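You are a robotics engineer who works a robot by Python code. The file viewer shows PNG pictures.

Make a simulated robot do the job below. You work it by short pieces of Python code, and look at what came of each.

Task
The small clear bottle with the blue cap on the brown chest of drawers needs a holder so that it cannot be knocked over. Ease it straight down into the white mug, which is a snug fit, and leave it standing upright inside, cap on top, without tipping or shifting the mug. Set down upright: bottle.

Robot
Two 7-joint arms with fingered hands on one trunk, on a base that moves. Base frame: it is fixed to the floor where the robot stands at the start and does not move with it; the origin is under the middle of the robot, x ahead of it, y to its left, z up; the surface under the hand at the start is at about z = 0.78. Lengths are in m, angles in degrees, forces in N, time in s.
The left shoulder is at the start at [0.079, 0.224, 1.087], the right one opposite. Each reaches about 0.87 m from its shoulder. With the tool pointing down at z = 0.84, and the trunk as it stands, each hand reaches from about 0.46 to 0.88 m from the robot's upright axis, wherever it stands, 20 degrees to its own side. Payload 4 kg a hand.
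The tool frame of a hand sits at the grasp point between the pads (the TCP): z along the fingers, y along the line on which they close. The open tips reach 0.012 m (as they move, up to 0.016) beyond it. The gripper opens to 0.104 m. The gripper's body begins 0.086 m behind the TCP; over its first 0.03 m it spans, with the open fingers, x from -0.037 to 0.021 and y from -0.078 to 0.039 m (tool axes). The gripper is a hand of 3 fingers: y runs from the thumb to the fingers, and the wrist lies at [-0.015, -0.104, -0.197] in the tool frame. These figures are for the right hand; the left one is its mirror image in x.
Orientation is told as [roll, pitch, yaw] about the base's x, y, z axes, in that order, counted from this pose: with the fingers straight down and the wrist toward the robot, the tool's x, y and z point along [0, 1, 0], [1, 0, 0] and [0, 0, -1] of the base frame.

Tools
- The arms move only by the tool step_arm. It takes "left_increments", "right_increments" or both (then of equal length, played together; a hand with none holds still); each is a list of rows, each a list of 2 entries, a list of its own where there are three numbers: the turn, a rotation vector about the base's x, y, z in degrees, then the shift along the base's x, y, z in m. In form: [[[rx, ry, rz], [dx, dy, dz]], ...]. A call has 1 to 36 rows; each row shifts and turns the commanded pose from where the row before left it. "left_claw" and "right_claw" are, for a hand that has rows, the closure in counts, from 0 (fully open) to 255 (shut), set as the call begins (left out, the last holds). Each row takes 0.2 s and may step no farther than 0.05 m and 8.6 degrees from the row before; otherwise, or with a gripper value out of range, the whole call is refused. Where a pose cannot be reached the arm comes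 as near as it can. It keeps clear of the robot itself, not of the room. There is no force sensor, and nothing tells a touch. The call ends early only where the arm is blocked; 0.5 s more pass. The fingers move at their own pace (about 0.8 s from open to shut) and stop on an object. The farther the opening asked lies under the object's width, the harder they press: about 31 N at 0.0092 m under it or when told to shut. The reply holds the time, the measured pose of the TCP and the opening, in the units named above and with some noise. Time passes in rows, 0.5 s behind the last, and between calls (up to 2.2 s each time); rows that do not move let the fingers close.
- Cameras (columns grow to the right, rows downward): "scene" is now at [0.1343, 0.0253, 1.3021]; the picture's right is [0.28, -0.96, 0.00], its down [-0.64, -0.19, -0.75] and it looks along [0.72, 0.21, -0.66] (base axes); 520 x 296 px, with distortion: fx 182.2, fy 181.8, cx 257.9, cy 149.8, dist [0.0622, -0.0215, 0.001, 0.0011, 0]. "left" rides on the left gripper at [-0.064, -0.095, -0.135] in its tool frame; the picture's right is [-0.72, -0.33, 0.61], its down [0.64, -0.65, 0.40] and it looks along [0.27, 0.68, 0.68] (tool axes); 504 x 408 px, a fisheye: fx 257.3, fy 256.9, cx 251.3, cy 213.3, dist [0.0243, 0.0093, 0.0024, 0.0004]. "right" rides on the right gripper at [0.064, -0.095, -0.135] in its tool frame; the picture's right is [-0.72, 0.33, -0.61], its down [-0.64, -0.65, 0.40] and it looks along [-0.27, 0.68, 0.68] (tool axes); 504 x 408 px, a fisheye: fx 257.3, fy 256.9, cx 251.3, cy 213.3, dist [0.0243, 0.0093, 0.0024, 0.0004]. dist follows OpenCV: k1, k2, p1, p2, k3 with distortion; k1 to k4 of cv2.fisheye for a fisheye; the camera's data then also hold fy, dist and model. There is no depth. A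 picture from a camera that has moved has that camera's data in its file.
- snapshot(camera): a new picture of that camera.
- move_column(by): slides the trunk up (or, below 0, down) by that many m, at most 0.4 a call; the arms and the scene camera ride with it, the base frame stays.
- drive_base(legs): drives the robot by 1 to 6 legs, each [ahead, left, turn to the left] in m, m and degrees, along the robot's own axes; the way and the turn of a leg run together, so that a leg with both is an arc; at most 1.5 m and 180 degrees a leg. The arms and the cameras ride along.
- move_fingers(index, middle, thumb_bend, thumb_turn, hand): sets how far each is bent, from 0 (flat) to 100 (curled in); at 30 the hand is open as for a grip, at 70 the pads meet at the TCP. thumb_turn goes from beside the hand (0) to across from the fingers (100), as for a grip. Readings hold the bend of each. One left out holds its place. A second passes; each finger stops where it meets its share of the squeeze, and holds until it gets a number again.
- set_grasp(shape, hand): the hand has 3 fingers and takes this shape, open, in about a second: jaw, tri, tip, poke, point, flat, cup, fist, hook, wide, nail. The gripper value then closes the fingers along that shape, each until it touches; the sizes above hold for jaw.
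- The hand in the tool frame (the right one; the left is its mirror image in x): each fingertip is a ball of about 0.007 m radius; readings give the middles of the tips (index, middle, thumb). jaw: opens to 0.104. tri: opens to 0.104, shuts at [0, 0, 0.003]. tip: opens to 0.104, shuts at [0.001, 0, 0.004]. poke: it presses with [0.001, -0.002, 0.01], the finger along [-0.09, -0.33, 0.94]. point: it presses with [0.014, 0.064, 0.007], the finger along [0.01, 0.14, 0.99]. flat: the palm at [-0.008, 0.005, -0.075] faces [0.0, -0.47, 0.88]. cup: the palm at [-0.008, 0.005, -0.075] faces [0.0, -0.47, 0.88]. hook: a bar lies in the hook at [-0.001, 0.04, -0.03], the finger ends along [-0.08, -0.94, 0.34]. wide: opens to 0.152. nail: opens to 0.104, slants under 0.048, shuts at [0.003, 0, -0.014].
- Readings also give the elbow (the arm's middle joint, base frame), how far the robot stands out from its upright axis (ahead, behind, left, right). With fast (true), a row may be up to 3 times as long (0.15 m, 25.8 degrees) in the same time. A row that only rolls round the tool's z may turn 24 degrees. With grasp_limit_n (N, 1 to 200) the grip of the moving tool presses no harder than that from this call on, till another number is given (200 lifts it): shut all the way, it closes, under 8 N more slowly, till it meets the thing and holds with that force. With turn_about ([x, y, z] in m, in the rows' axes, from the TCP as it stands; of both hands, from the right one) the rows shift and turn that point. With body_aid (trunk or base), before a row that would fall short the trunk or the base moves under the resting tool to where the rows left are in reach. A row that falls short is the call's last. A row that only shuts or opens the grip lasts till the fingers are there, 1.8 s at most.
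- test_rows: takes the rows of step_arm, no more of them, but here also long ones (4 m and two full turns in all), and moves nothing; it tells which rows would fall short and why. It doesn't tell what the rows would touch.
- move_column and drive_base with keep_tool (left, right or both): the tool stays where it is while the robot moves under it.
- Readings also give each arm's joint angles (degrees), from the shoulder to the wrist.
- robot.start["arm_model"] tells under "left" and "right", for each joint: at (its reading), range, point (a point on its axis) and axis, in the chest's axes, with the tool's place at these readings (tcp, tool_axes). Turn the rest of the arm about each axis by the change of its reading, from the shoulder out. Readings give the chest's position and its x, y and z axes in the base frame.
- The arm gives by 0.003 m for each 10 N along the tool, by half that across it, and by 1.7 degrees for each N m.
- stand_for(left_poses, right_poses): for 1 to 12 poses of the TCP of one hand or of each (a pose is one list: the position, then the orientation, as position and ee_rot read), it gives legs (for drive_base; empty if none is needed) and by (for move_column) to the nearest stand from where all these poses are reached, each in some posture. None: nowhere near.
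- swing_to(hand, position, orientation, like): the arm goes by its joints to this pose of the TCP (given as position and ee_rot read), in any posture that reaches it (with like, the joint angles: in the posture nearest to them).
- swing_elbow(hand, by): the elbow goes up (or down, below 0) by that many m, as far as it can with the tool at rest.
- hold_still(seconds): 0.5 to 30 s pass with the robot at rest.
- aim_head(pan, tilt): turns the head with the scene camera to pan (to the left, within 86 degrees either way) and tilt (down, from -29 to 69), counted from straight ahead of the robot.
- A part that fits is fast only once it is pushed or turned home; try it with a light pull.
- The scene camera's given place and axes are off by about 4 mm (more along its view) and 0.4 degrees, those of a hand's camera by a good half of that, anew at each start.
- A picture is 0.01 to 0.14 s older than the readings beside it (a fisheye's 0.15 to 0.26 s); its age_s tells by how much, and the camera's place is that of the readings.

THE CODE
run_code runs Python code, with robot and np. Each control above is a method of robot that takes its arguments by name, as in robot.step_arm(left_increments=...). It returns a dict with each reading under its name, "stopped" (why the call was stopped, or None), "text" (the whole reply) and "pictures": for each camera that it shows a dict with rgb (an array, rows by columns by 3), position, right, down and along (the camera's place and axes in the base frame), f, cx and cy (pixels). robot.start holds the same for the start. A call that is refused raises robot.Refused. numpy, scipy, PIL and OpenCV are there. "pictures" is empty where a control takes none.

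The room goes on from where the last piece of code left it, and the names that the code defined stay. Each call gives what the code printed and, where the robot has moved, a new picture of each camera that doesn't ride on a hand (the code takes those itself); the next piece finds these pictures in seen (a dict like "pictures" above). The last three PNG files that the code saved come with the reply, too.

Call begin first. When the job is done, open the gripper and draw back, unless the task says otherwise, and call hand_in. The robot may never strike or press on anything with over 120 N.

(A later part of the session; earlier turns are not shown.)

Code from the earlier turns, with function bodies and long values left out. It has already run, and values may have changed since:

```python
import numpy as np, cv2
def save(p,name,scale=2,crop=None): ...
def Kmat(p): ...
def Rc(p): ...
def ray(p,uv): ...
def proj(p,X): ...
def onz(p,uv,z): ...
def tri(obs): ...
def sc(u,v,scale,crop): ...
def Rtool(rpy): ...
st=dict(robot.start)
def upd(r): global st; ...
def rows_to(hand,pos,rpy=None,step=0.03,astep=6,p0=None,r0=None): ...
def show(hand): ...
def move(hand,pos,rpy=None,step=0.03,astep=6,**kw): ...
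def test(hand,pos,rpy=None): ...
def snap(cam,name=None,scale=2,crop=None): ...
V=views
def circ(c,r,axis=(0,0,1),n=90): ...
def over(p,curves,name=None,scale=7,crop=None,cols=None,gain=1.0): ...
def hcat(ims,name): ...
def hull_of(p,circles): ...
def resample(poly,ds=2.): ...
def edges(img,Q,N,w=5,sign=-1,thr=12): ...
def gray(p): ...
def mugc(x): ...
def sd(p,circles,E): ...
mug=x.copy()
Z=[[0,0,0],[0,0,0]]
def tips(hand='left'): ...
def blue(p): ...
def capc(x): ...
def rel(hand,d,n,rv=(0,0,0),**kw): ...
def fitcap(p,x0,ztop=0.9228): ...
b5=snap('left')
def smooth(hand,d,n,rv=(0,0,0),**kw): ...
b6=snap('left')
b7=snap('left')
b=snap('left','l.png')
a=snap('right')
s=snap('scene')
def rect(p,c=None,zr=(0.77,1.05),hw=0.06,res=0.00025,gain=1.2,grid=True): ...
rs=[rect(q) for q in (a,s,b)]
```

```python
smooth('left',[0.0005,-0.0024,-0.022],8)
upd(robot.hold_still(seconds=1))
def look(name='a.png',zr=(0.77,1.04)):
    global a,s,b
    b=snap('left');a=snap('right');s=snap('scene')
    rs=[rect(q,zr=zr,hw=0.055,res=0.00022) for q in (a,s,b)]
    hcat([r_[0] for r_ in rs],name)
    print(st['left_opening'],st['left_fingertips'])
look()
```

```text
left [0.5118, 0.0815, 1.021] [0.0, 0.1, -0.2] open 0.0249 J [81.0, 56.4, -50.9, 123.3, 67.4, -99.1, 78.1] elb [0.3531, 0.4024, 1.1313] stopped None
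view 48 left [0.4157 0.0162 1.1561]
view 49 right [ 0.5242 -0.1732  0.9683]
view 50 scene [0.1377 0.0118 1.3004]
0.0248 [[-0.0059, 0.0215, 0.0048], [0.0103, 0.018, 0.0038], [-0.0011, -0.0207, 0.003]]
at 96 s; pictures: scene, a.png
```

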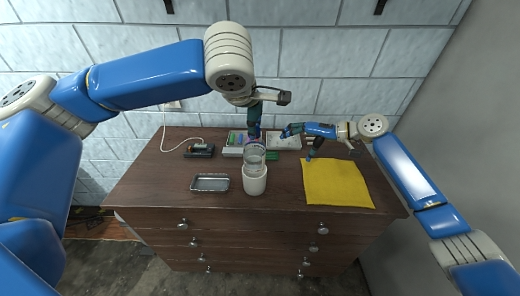

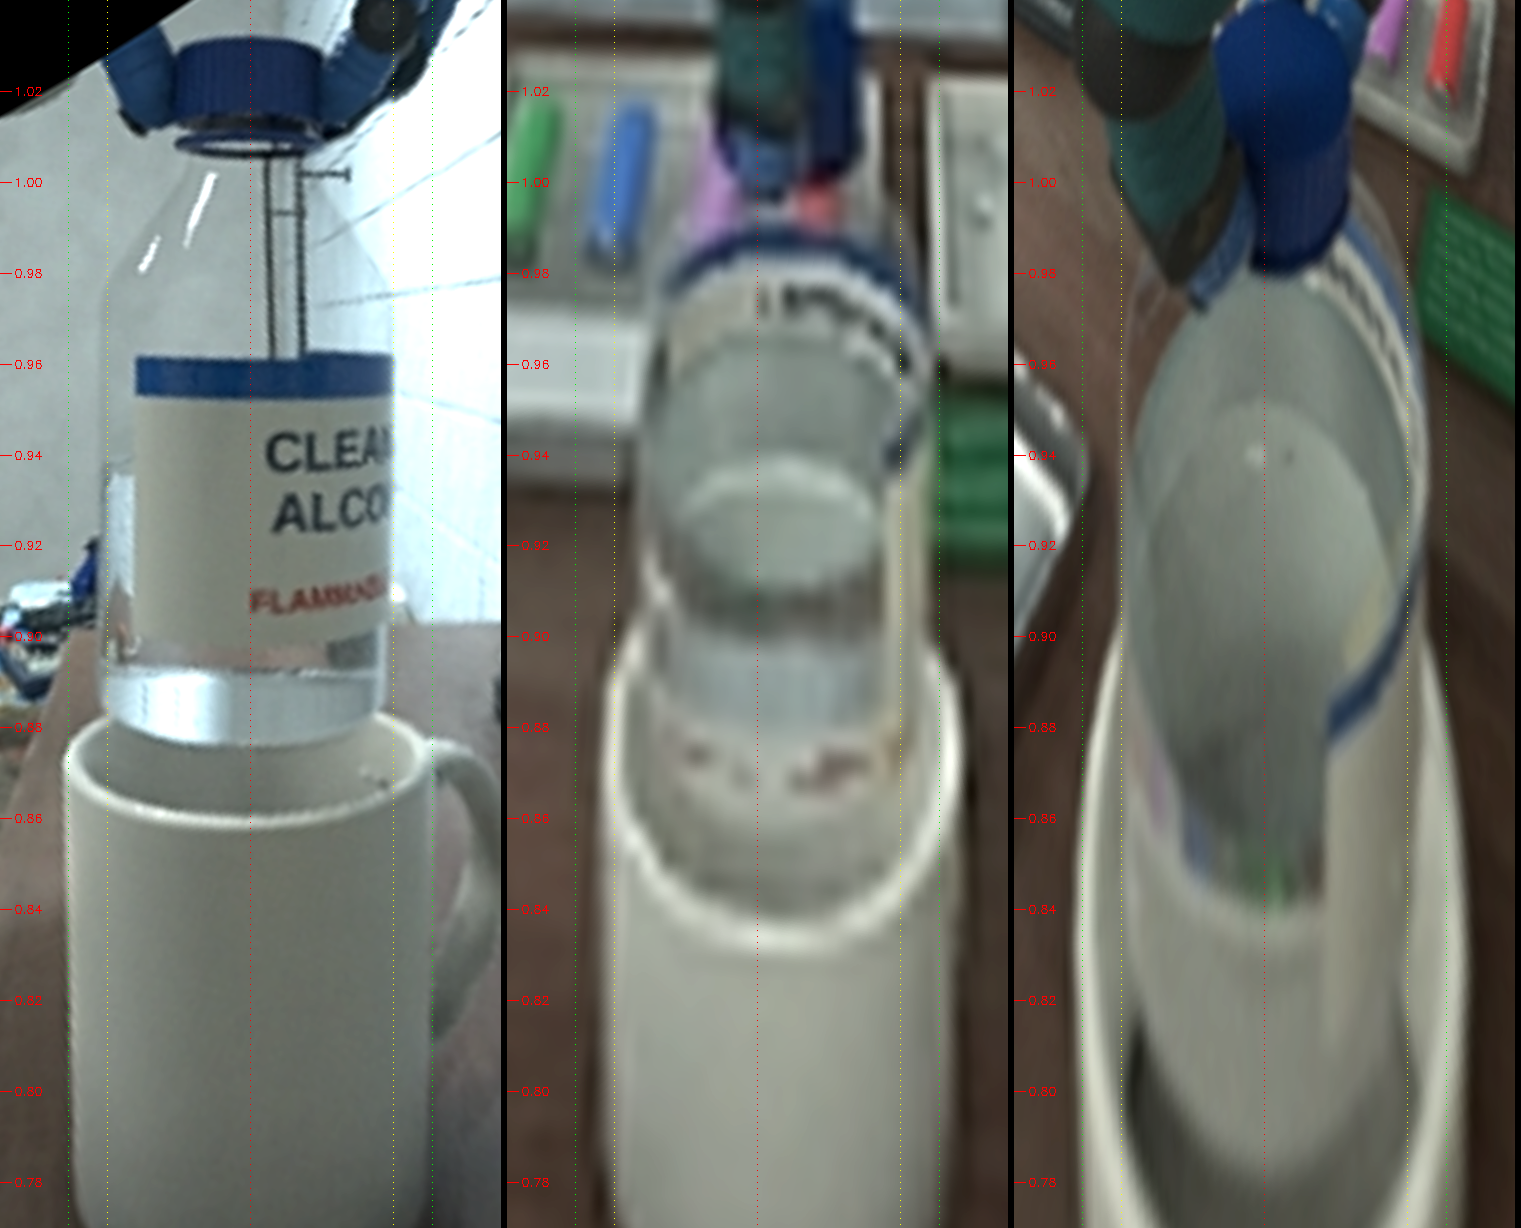

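```python
aref,sref=a,s
rel('left',[0.0009,0,-0.003],2)
smooth('left',[0,0,-0.019],10)
upd(robot.hold_still(seconds=0.5))
look()
def mugshift(p,q):
    # shift of the lower mug body between two pictures of one still camera (px)
    uv=proj(p,np.vstack(mugc([mug[0],mug[1],0.84,0.045,0.775,0.045])));x0,y0=uv.min(0).astype(int);x1,y1=uv.max(0).astype(int)
    y0=(y0+y1)//2
    A=gray(p)[y0:y1,x0:x1].astype(np.float32);B=gray(q)[y0:y1,x0:x1].astype(np.float32)
    W=np.eye(2,3,dtype=np.float32);cv2.findTransformECC(A,B,W,cv2.MOTION_TRANSLATION);return np.round(W[:,2],2)
print('mug shift px',mugshift(aref,a),mugshift(sref,s))
```

```text
left [0.5114, 0.0814, 1.0172] [0.0, 0.1, -0.2] open 0.0247 J [80.7, 56.3, -51.1, 123.4, 66.9, -98.8, 78.1] elb [0.3531, 0.4039, 1.1301] stopped None
left [0.511, 0.0808, 0.9987] [0.0, 0.1, -0.2] open 0.0247 J [78.6, 56.2, -52.3, 124.5, 64.5, -97.6, 78.8] elb [0.3517, 0.4063, 1.121] stopped None
view 51 left [0.4172 0.0178 1.1346]
view 52 right [ 0.5242 -0.1732  0.9683]
view 53 scene [0.1377 0.0118 1.3004]
0.0247 [[-0.0063, 0.0203, 0.0035], [0.0103, 0.018, 0.0038], [0.0004, -0.0212, 0.0024]]
mug shift px [0.   0.02] [-0.01  0.01]
at 100 s; pictures: scene, a.png
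```

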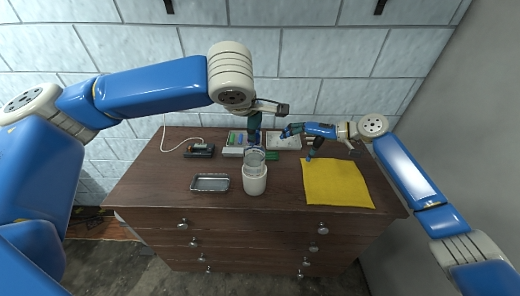

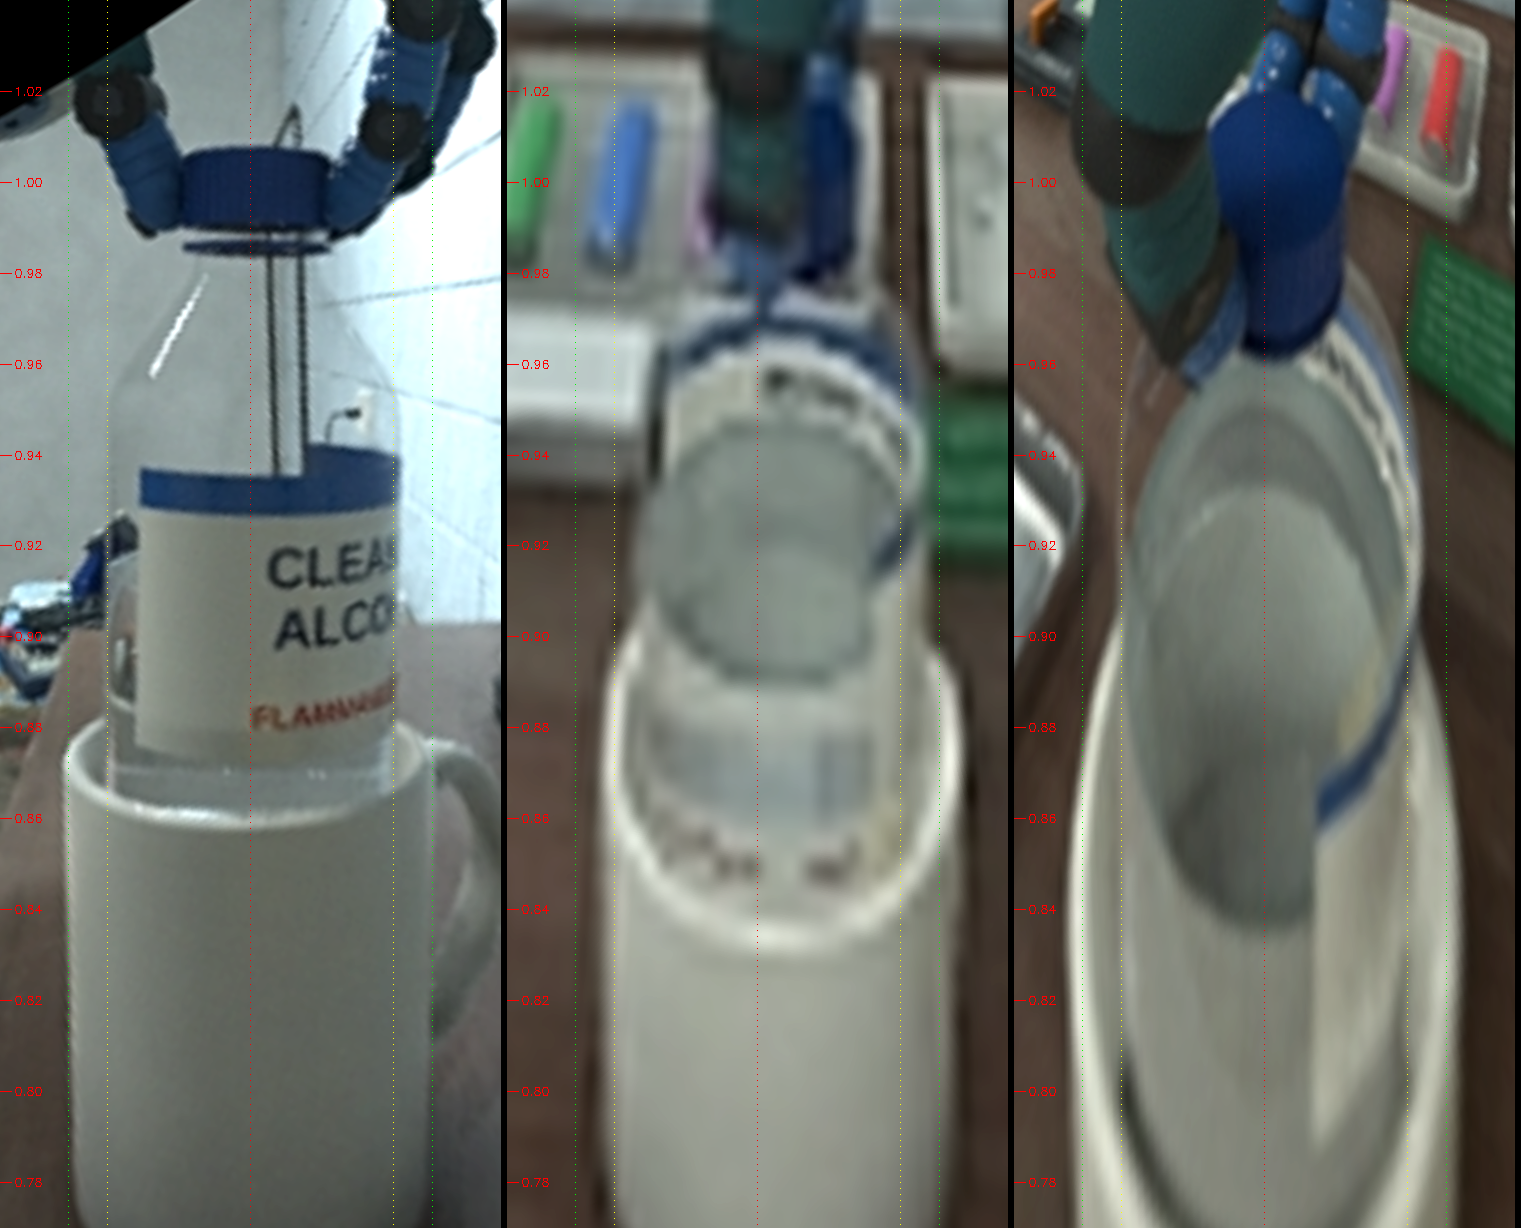

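```python
smooth('left',[-0.0006,0,-0.033],14)
a=snap('right');s=snap('scene')
m=mugshift(aref,a);print('mug shift px',m,mugshift(sref,s),st['left_opening'])
if np.abs(m).max()<0.3:
    smooth('left',[-0.0005,0,-0.030],14)
upd(robot.hold_still(seconds=0.5))
look(zr=(0.77,0.99))
print('mug shift px',mugshift(aref,a),mugshift(sref,s))
```

```text
left [0.5099, 0.0793, 0.9663] [0.0, 0.1, -0.2] open 0.0247 J [75.3, 55.7, -54.7, 126.2, 60.2, -95.9, 80.4] elb [0.3497, 0.4074, 1.1021] stopped None
view 54 right [ 0.5242 -0.1732  0.9682]
view 55 scene [0.1378 0.0118 1.3004]
mug shift px [0.  0.1] [ 0.03 -0.02] 0.0247
left [0.5109, 0.0815, 0.935] [0.0, 0.1, -0.2] open 0.0247 J [72.2, 55.2, -57.0, 127.0, 55.9, -94.1, 81.3] elb [0.3501, 0.4112, 1.0853] stopped None
view 56 left [0.417  0.0166 1.0715]
view 57 right [ 0.5242 -0.1732  0.9683]
view 58 scene [0.1377 0.0119 1.3004]
0.0247 [[-0.0063, 0.0203, 0.0035], [0.0103, 0.018, 0.0038], [0.0004, -0.0212, 0.0024]]
mug shift px [0.07 0.2 ] [ 0.02 -0.01]
at 106 s; pictures: scene, a.png
```

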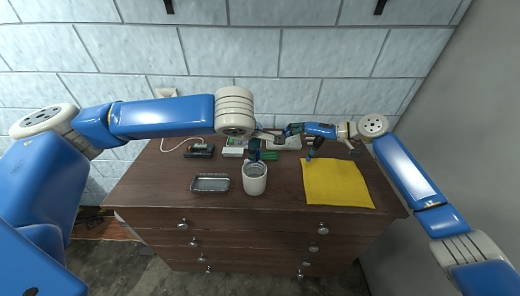

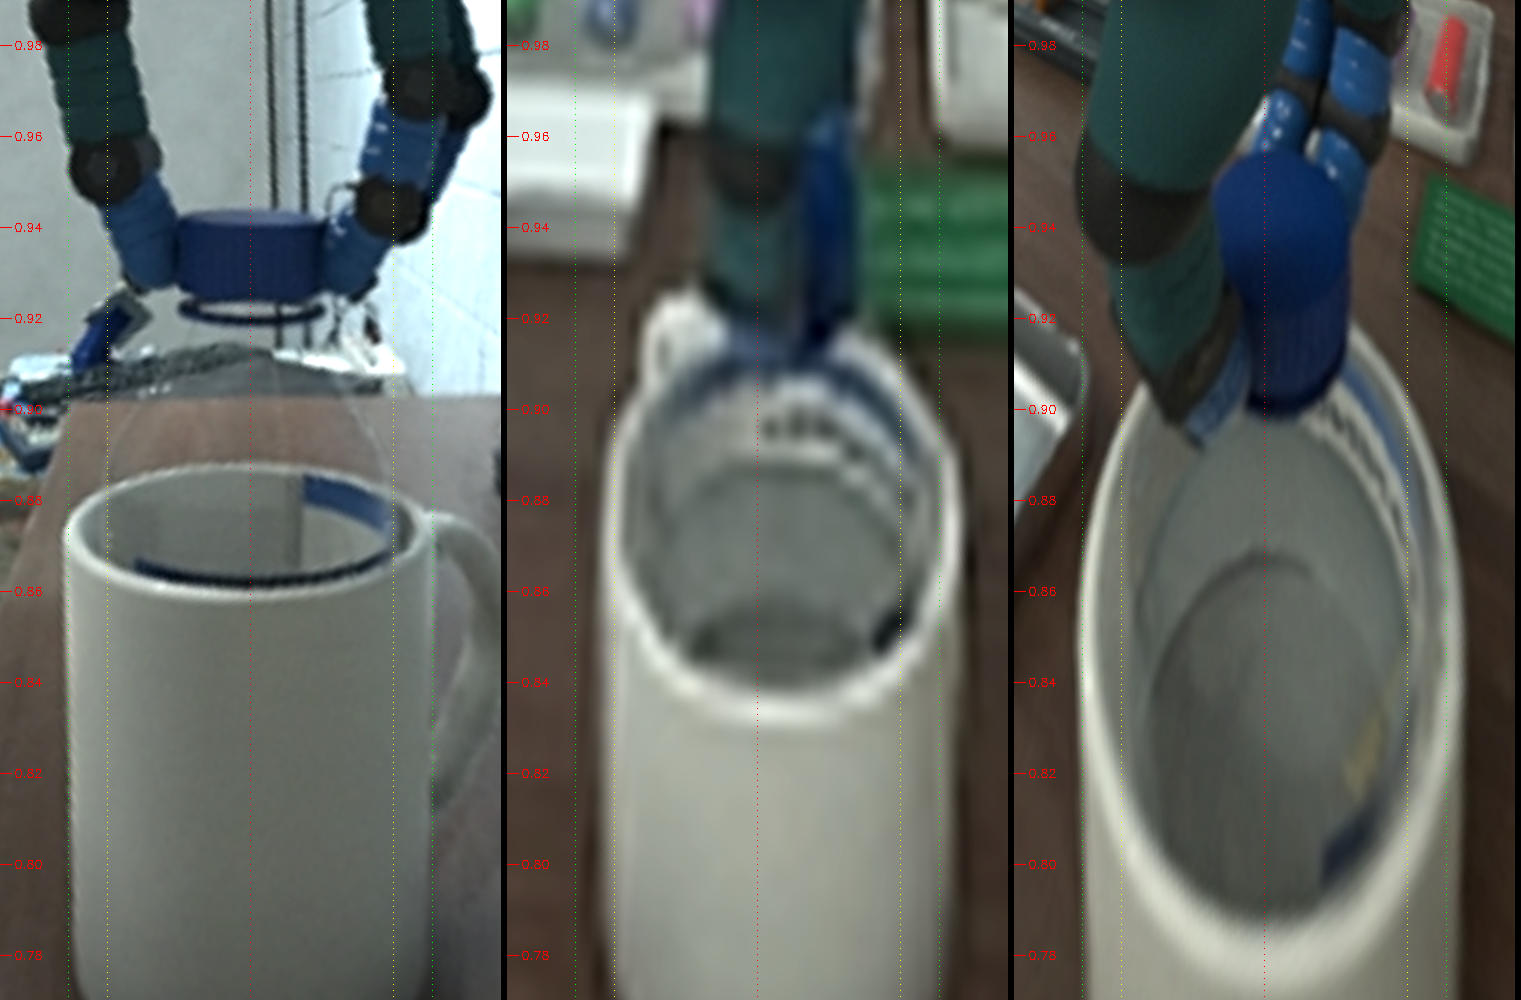

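```python
def capz(p):
    im,raw,us,zs,u=rect(p,zr=(0.905,0.96),hw=0.02,res=0.0001,grid=False)
    raw=raw.astype(float)
    bl=(raw[...,2]-raw[...,0])[:,(us>-0.008)&(us<0.002)].mean(1)
    th=0.5*bl.max();i=np.argmax(bl>th)
    return zs[i]
z0=capz(a);print('start',z0);hist=[z0]
for k in range(9):
    r=upd(robot.step_arm(left_increments=[[[0,0,0],[0,0,-0.001]]]*2+[Z]))
    q=robot.snapshot(camera='right')['pictures']['right'];z1=capz(q);hist.append(z1)
    print(k,st['left_position'],st['left_opening'],round(z1,4),round((hist[-2]-z1)*1000,1),mugshift(aref,q),r['stopped'])
    if r['stopped'] or (hist[-2]-z1<0.0007 and k>0): break
look(zr=(0.77,0.99))
```

```text
start 0.9443000000000017
0 [0.51, 0.0797, 0.9341] 0.0247 0.9428 1.5 [0.06 0.21] None
1 [0.5088, 0.0821, 0.9329] 0.0233 0.9399 2.9 [0.03 0.13] None
2 [0.5106, 0.0822, 0.9301] 0.025 0.9385 1.4 [0.03 0.14] None
3 [0.5102, 0.0813, 0.9285] 0.0246 0.937 1.5 [0.05 0.15] None
4 [0.5107, 0.0804, 0.9273] 0.0246 0.9348 2.2 [0.04 0.17] None
5 [0.5108, 0.0809, 0.9252] 0.0246 0.9331 1.7 [0.06 0.17] None
6 [0.5105, 0.0799, 0.9243] 0.0247 0.9338 -0.7 [0.27 0.53] None
view 59 left [0.4149 0.0169 1.0591]
view 60 right [ 0.5224 -0.1724  0.9693]
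view 61 scene [0.1366 0.0118 1.3006]
0.0247 [[-0.0063, 0.0203, 0.0035], [0.0103, 0.018, 0.0038], [-0.0008, -0.0214, 0.003]]
at 112 s; pictures: scene, a.png
```

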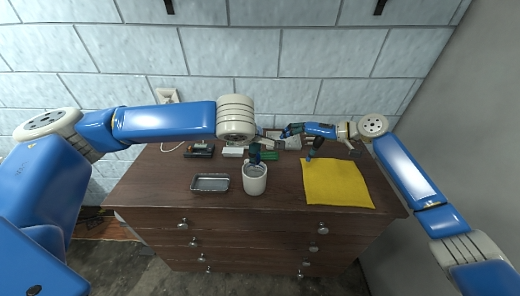

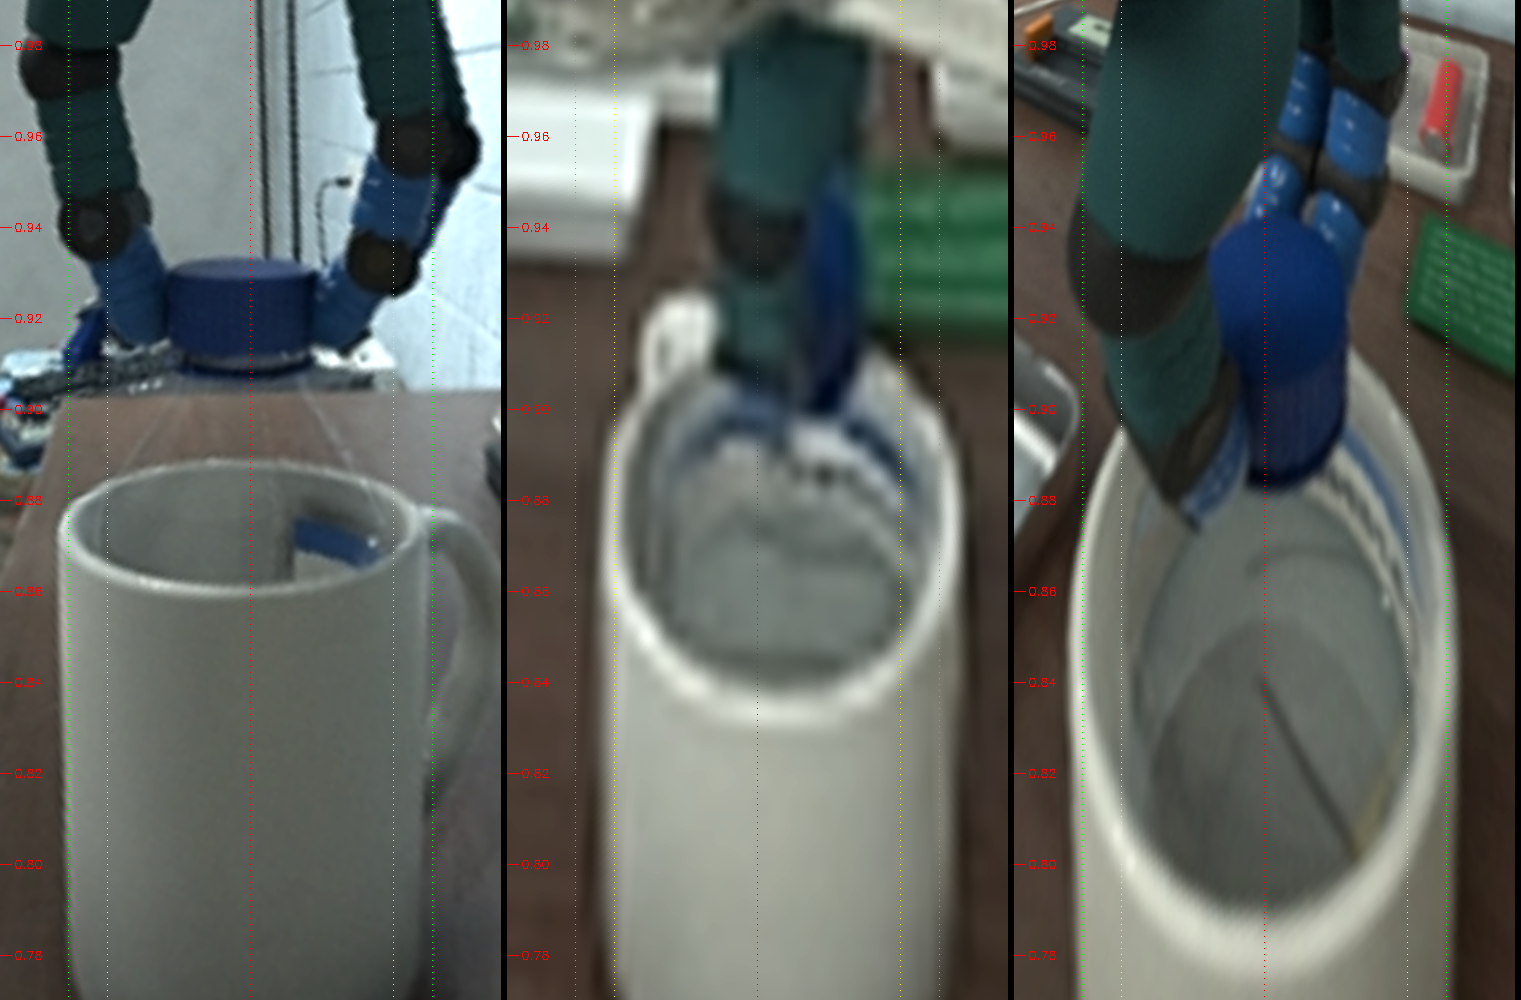

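```python
def fixed(p): 
    q=dict(aref);q['rgb']=p['rgb'];return q
print('now',capz(fixed(a)),mugshift(aref,a))
r=upd(robot.step_arm(left_increments=[[[0,0,0],[0,0,-0.00075]]]*2+[Z]))
q=snap('right');s=snap('scene');show('left')
print('after',capz(fixed(q)),mugshift(aref,q),mugshift(sref,s))
hcat([rect(fixed(x),zr=(0.77,0.97),hw=0.055,res=0.00022)[0] for x in (V[57],a,q)],'a.png')
```

```text
now 0.932700000000003 [0.26 0.54]
view 62 right [ 0.5222 -0.1725  0.9694]
view 63 scene [0.1362 0.0116 1.3007]
left [0.5109, 0.0802, 0.9239] [0.0, -0.1, -0.3] open 0.0247 J [70.8, 54.9, -58.0, 127.1, 53.7, -93.2, 81.7] elb [0.3492, 0.409, 1.079] stopped None
after 0.932700000000003 [0.37 0.63] [ 0.01 -0.09]
at 113 s; pictures: scene, a.png
```

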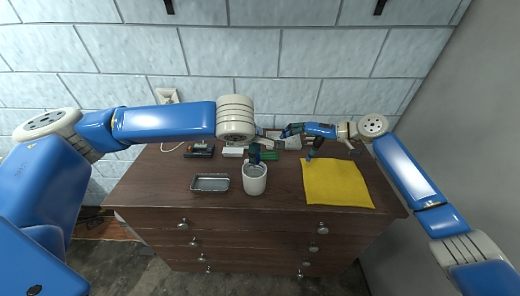

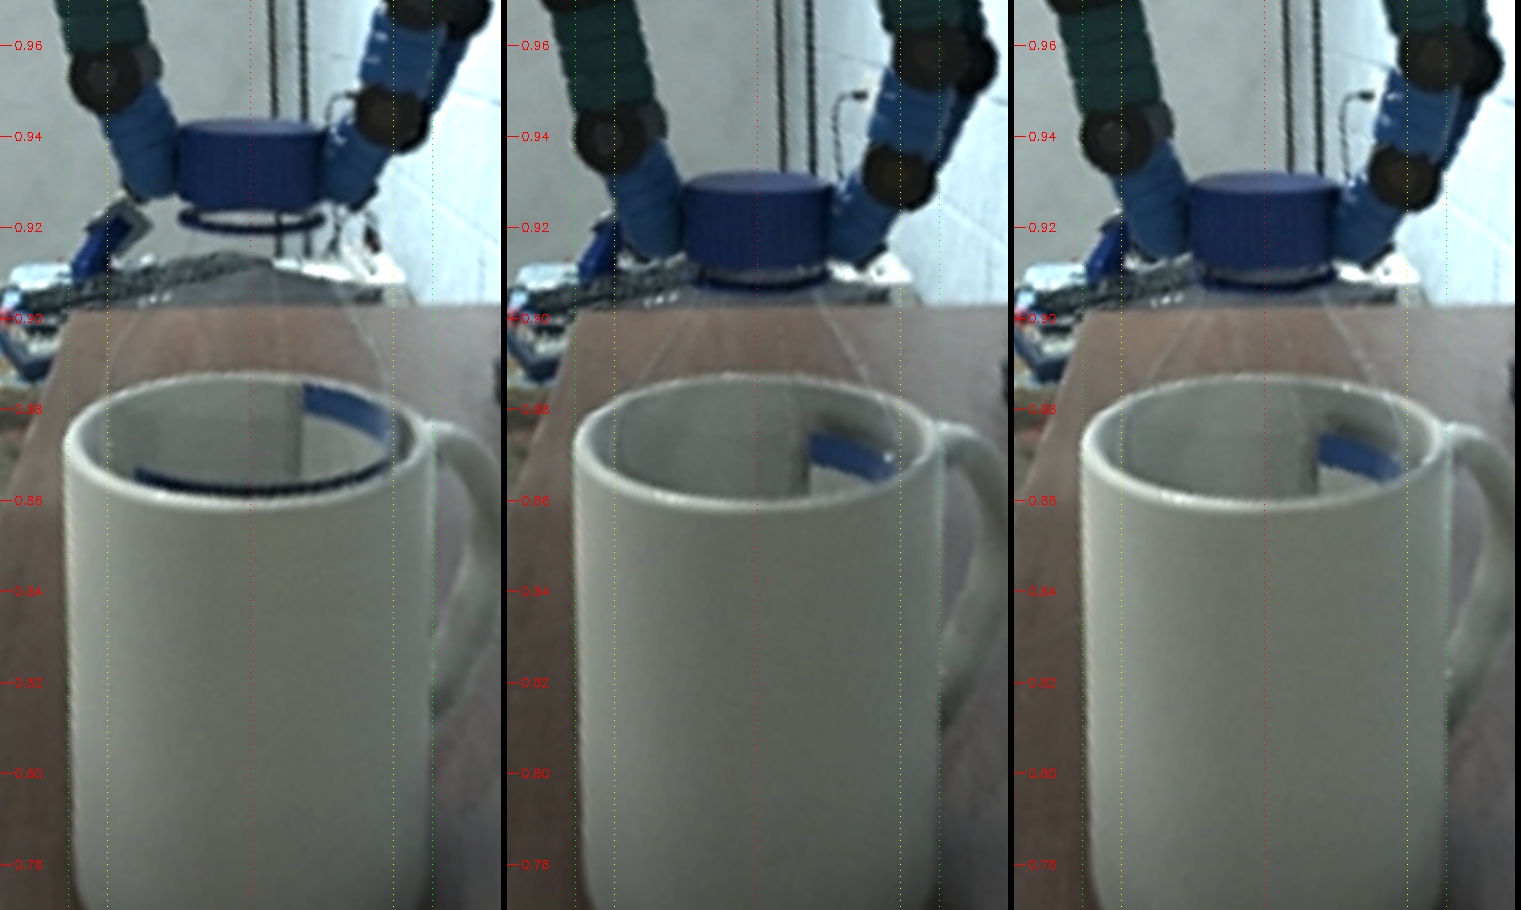

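```python
rel('left',[0,0,0.0018],2)
r=upd(robot.step_arm(left_increments=[Z]*2,left_claw=172));print(st['left_opening'])
r=upd(robot.step_arm(left_increments=[Z]*2,left_claw=105));print(st['left_opening'])
q1=snap('right')
print(capz(fixed(q1)),mugshift(aref,q1))
smooth('left',[0,0,0.09],10)
r=upd(robot.step_arm(left_increments=[Z]*2,left_claw=0,grasp_limit_n=200));print(st['left_opening'])
upd(robot.hold_still(seconds=1))
look(zr=(0.77,0.99))
print(capz(fixed(a)),mugshift(aref,a),mugshift(sref,s))
```

```text
left [0.5101, 0.0807, 0.9243] [0.0, -0.1, -0.3] open 0.0247 J [70.8, 54.9, -57.9, 127.3, 53.9, -93.3, 81.7] elb [0.347, 0.4103, 1.0796] stopped None
0.0332
0.0591
view 64 right [ 0.5229 -0.1723  0.9691]
0.9331000000000029 [0.09 0.29]
left [0.5091, 0.0806, 1.0122] [0.1, 0.0, -0.1] open 0.0591 J [78.7, 55.7, -50.8, 124.3, 65.1, -99.0, 78.5] elb [0.3533, 0.4017, 1.1283] stopped None
0.0981
view 65 left [0.4143 0.0178 1.1467]
view 66 right [ 0.5229 -0.1724  0.969 ]
view 67 scene [0.1375 0.0118 1.306 ]
0.0981 [[-0.0061, 0.054, 0.0036], [0.0111, 0.0598, 0.0044], [0.0007, -0.059, 0.0017]]
0.9330000000000029 [0.08 0.18] [0.05 0.84]
at 125 s; pictures: scene, a.png
```

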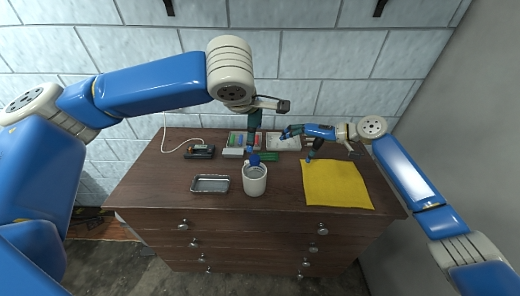

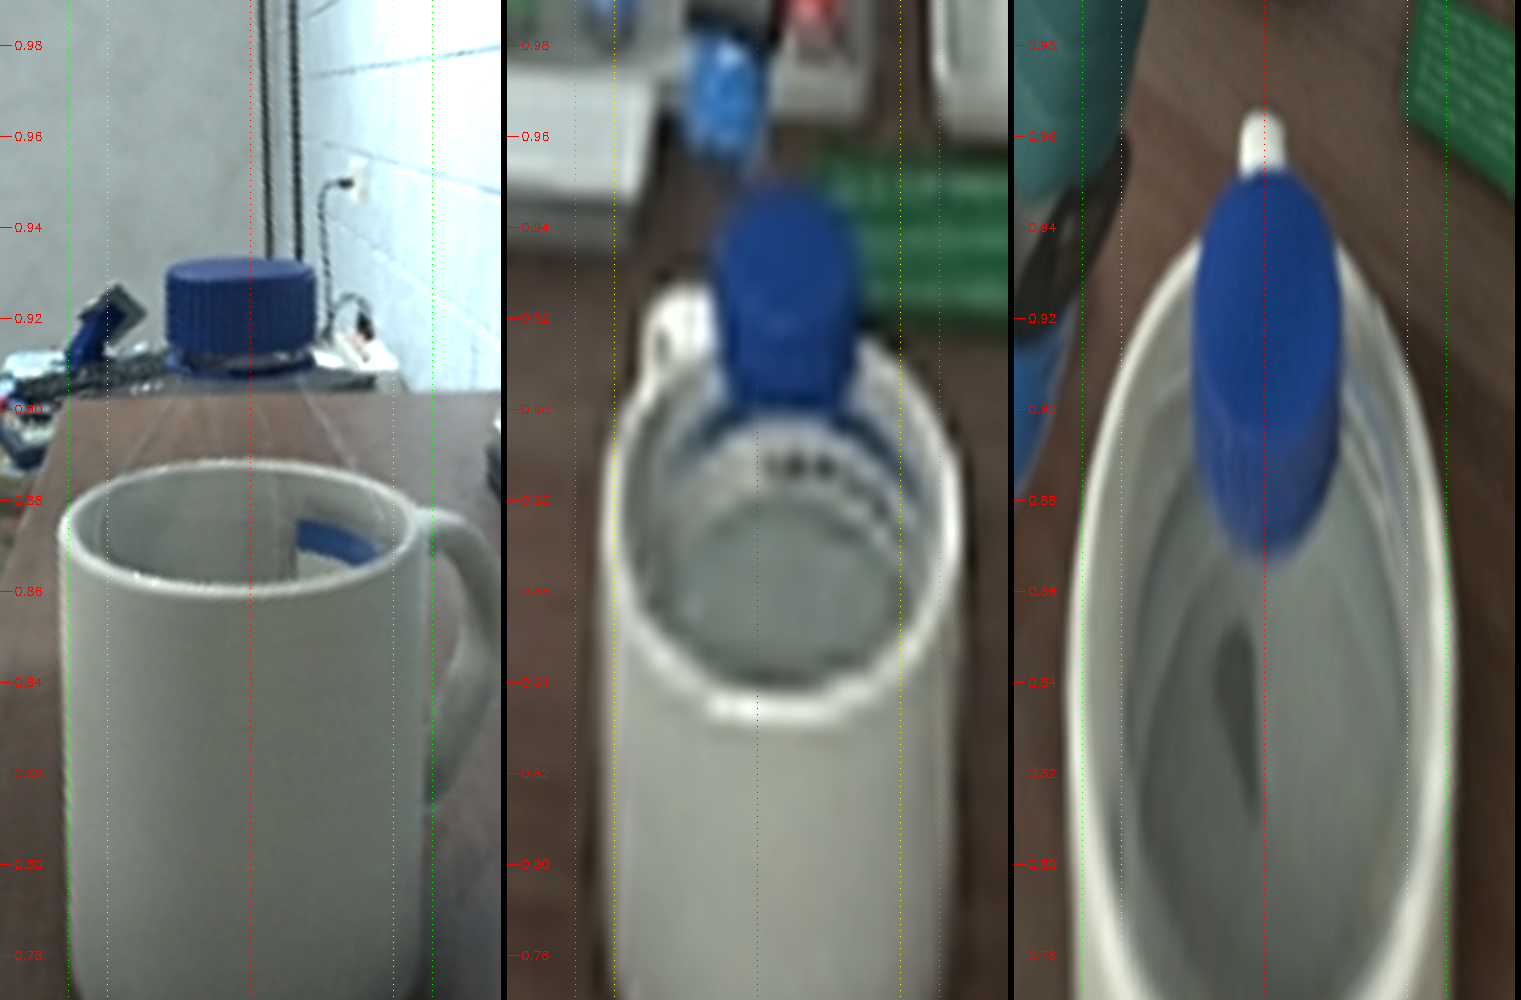

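```python
move('left',[0.48,0.22,1.07],[0,0,0],step=0.02)
move('left',[0.44,0.30,1.08],[0,0,0],step=0.02)
move('right',[0.62,-0.12,0.93],[0,0,65],step=0.02,astep=4)
print(st['stands out'])
move('right',[0.60,-0.125,1.0],[0,0,39],step=0.02,astep=4)
print(st['stands out'])
upd(robot.aim_head(pan=16.5,tilt=41.5))
upd(robot.hold_still(seconds=2))
s=snap('scene');b=snap('left')
save(s,'s.png',4,(110,90,460,270))
over(b,mugc(mug),'l.png',scale=5,crop=(350,80,490,240));
```

```text
left [0.4831, 0.219, 1.0705] [0.0, 0.0, -0.1] open 0.0981 J [68.8, 82.7, -33.6, 128.5, 81.7, -91.6, 61.3] elb [0.2357, 0.5014, 1.154] stopped None
left [0.4405, 0.3022, 1.0793] [0.0, 0.0, -0.2] open 0.0981 J [53.2, 111.7, -24.7, 130.7, 98.1, -71.2, 47.1] elb [0.0909, 0.52, 1.2211] stopped None
right [0.619, -0.1206, 0.9295] [0.2, -0.1, 65.4] open 0.1035 J [56.7, 45.2, -31.2, 87.9, 83.4, -80.0, -23.3] elb [0.3442, -0.3929, 1.0092] stopped None
[0.671, 0.304, 0.599, 0.474]
right [0.6017, -0.1257, 1.002] [0.0, -0.1, 38.8] open 0.1035 J [60.9, 50.7, -29.9, 101.7, 72.2, -84.5, 13.5] elb [0.3404, -0.4128, 1.0446] stopped None
[0.673, 0.304, 0.599, 0.491]
view 68 scene [0.1343 0.0249 1.3067]
view 69 left [0.3472 0.237  1.2147]
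at 136 s; pictures: scene, s.png, l.png
```

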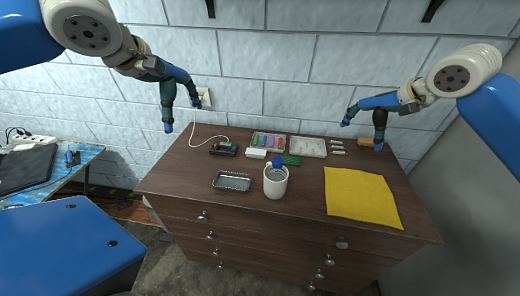

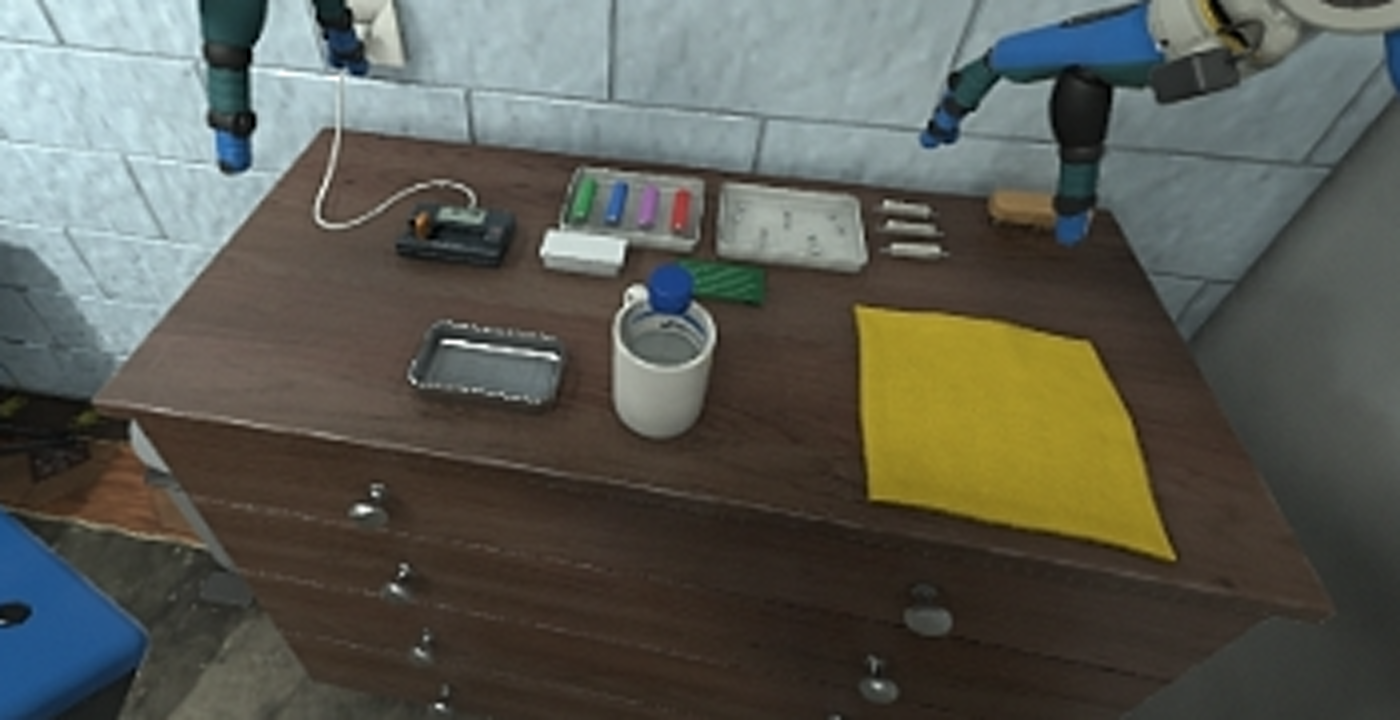

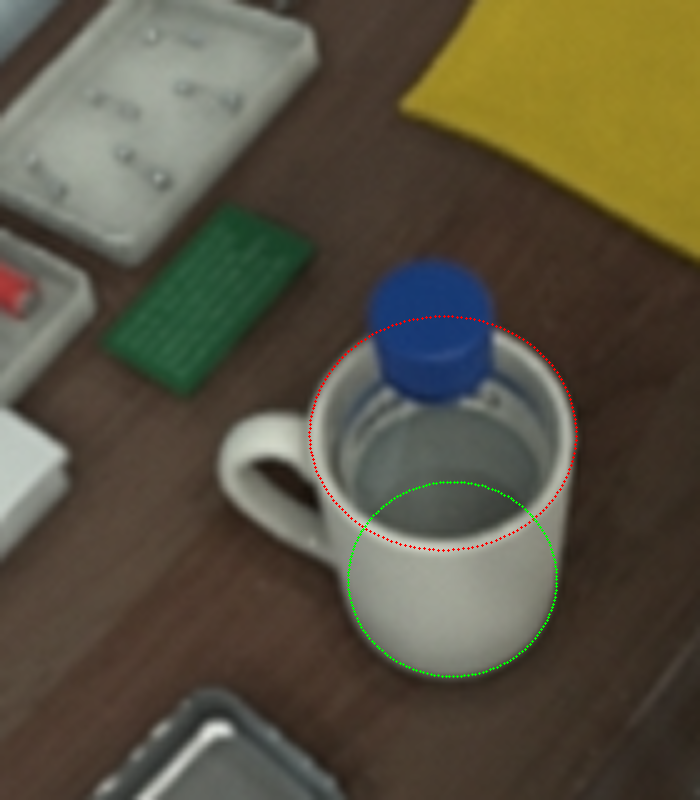

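Request:
hand_in()

```text
Handed in.
```

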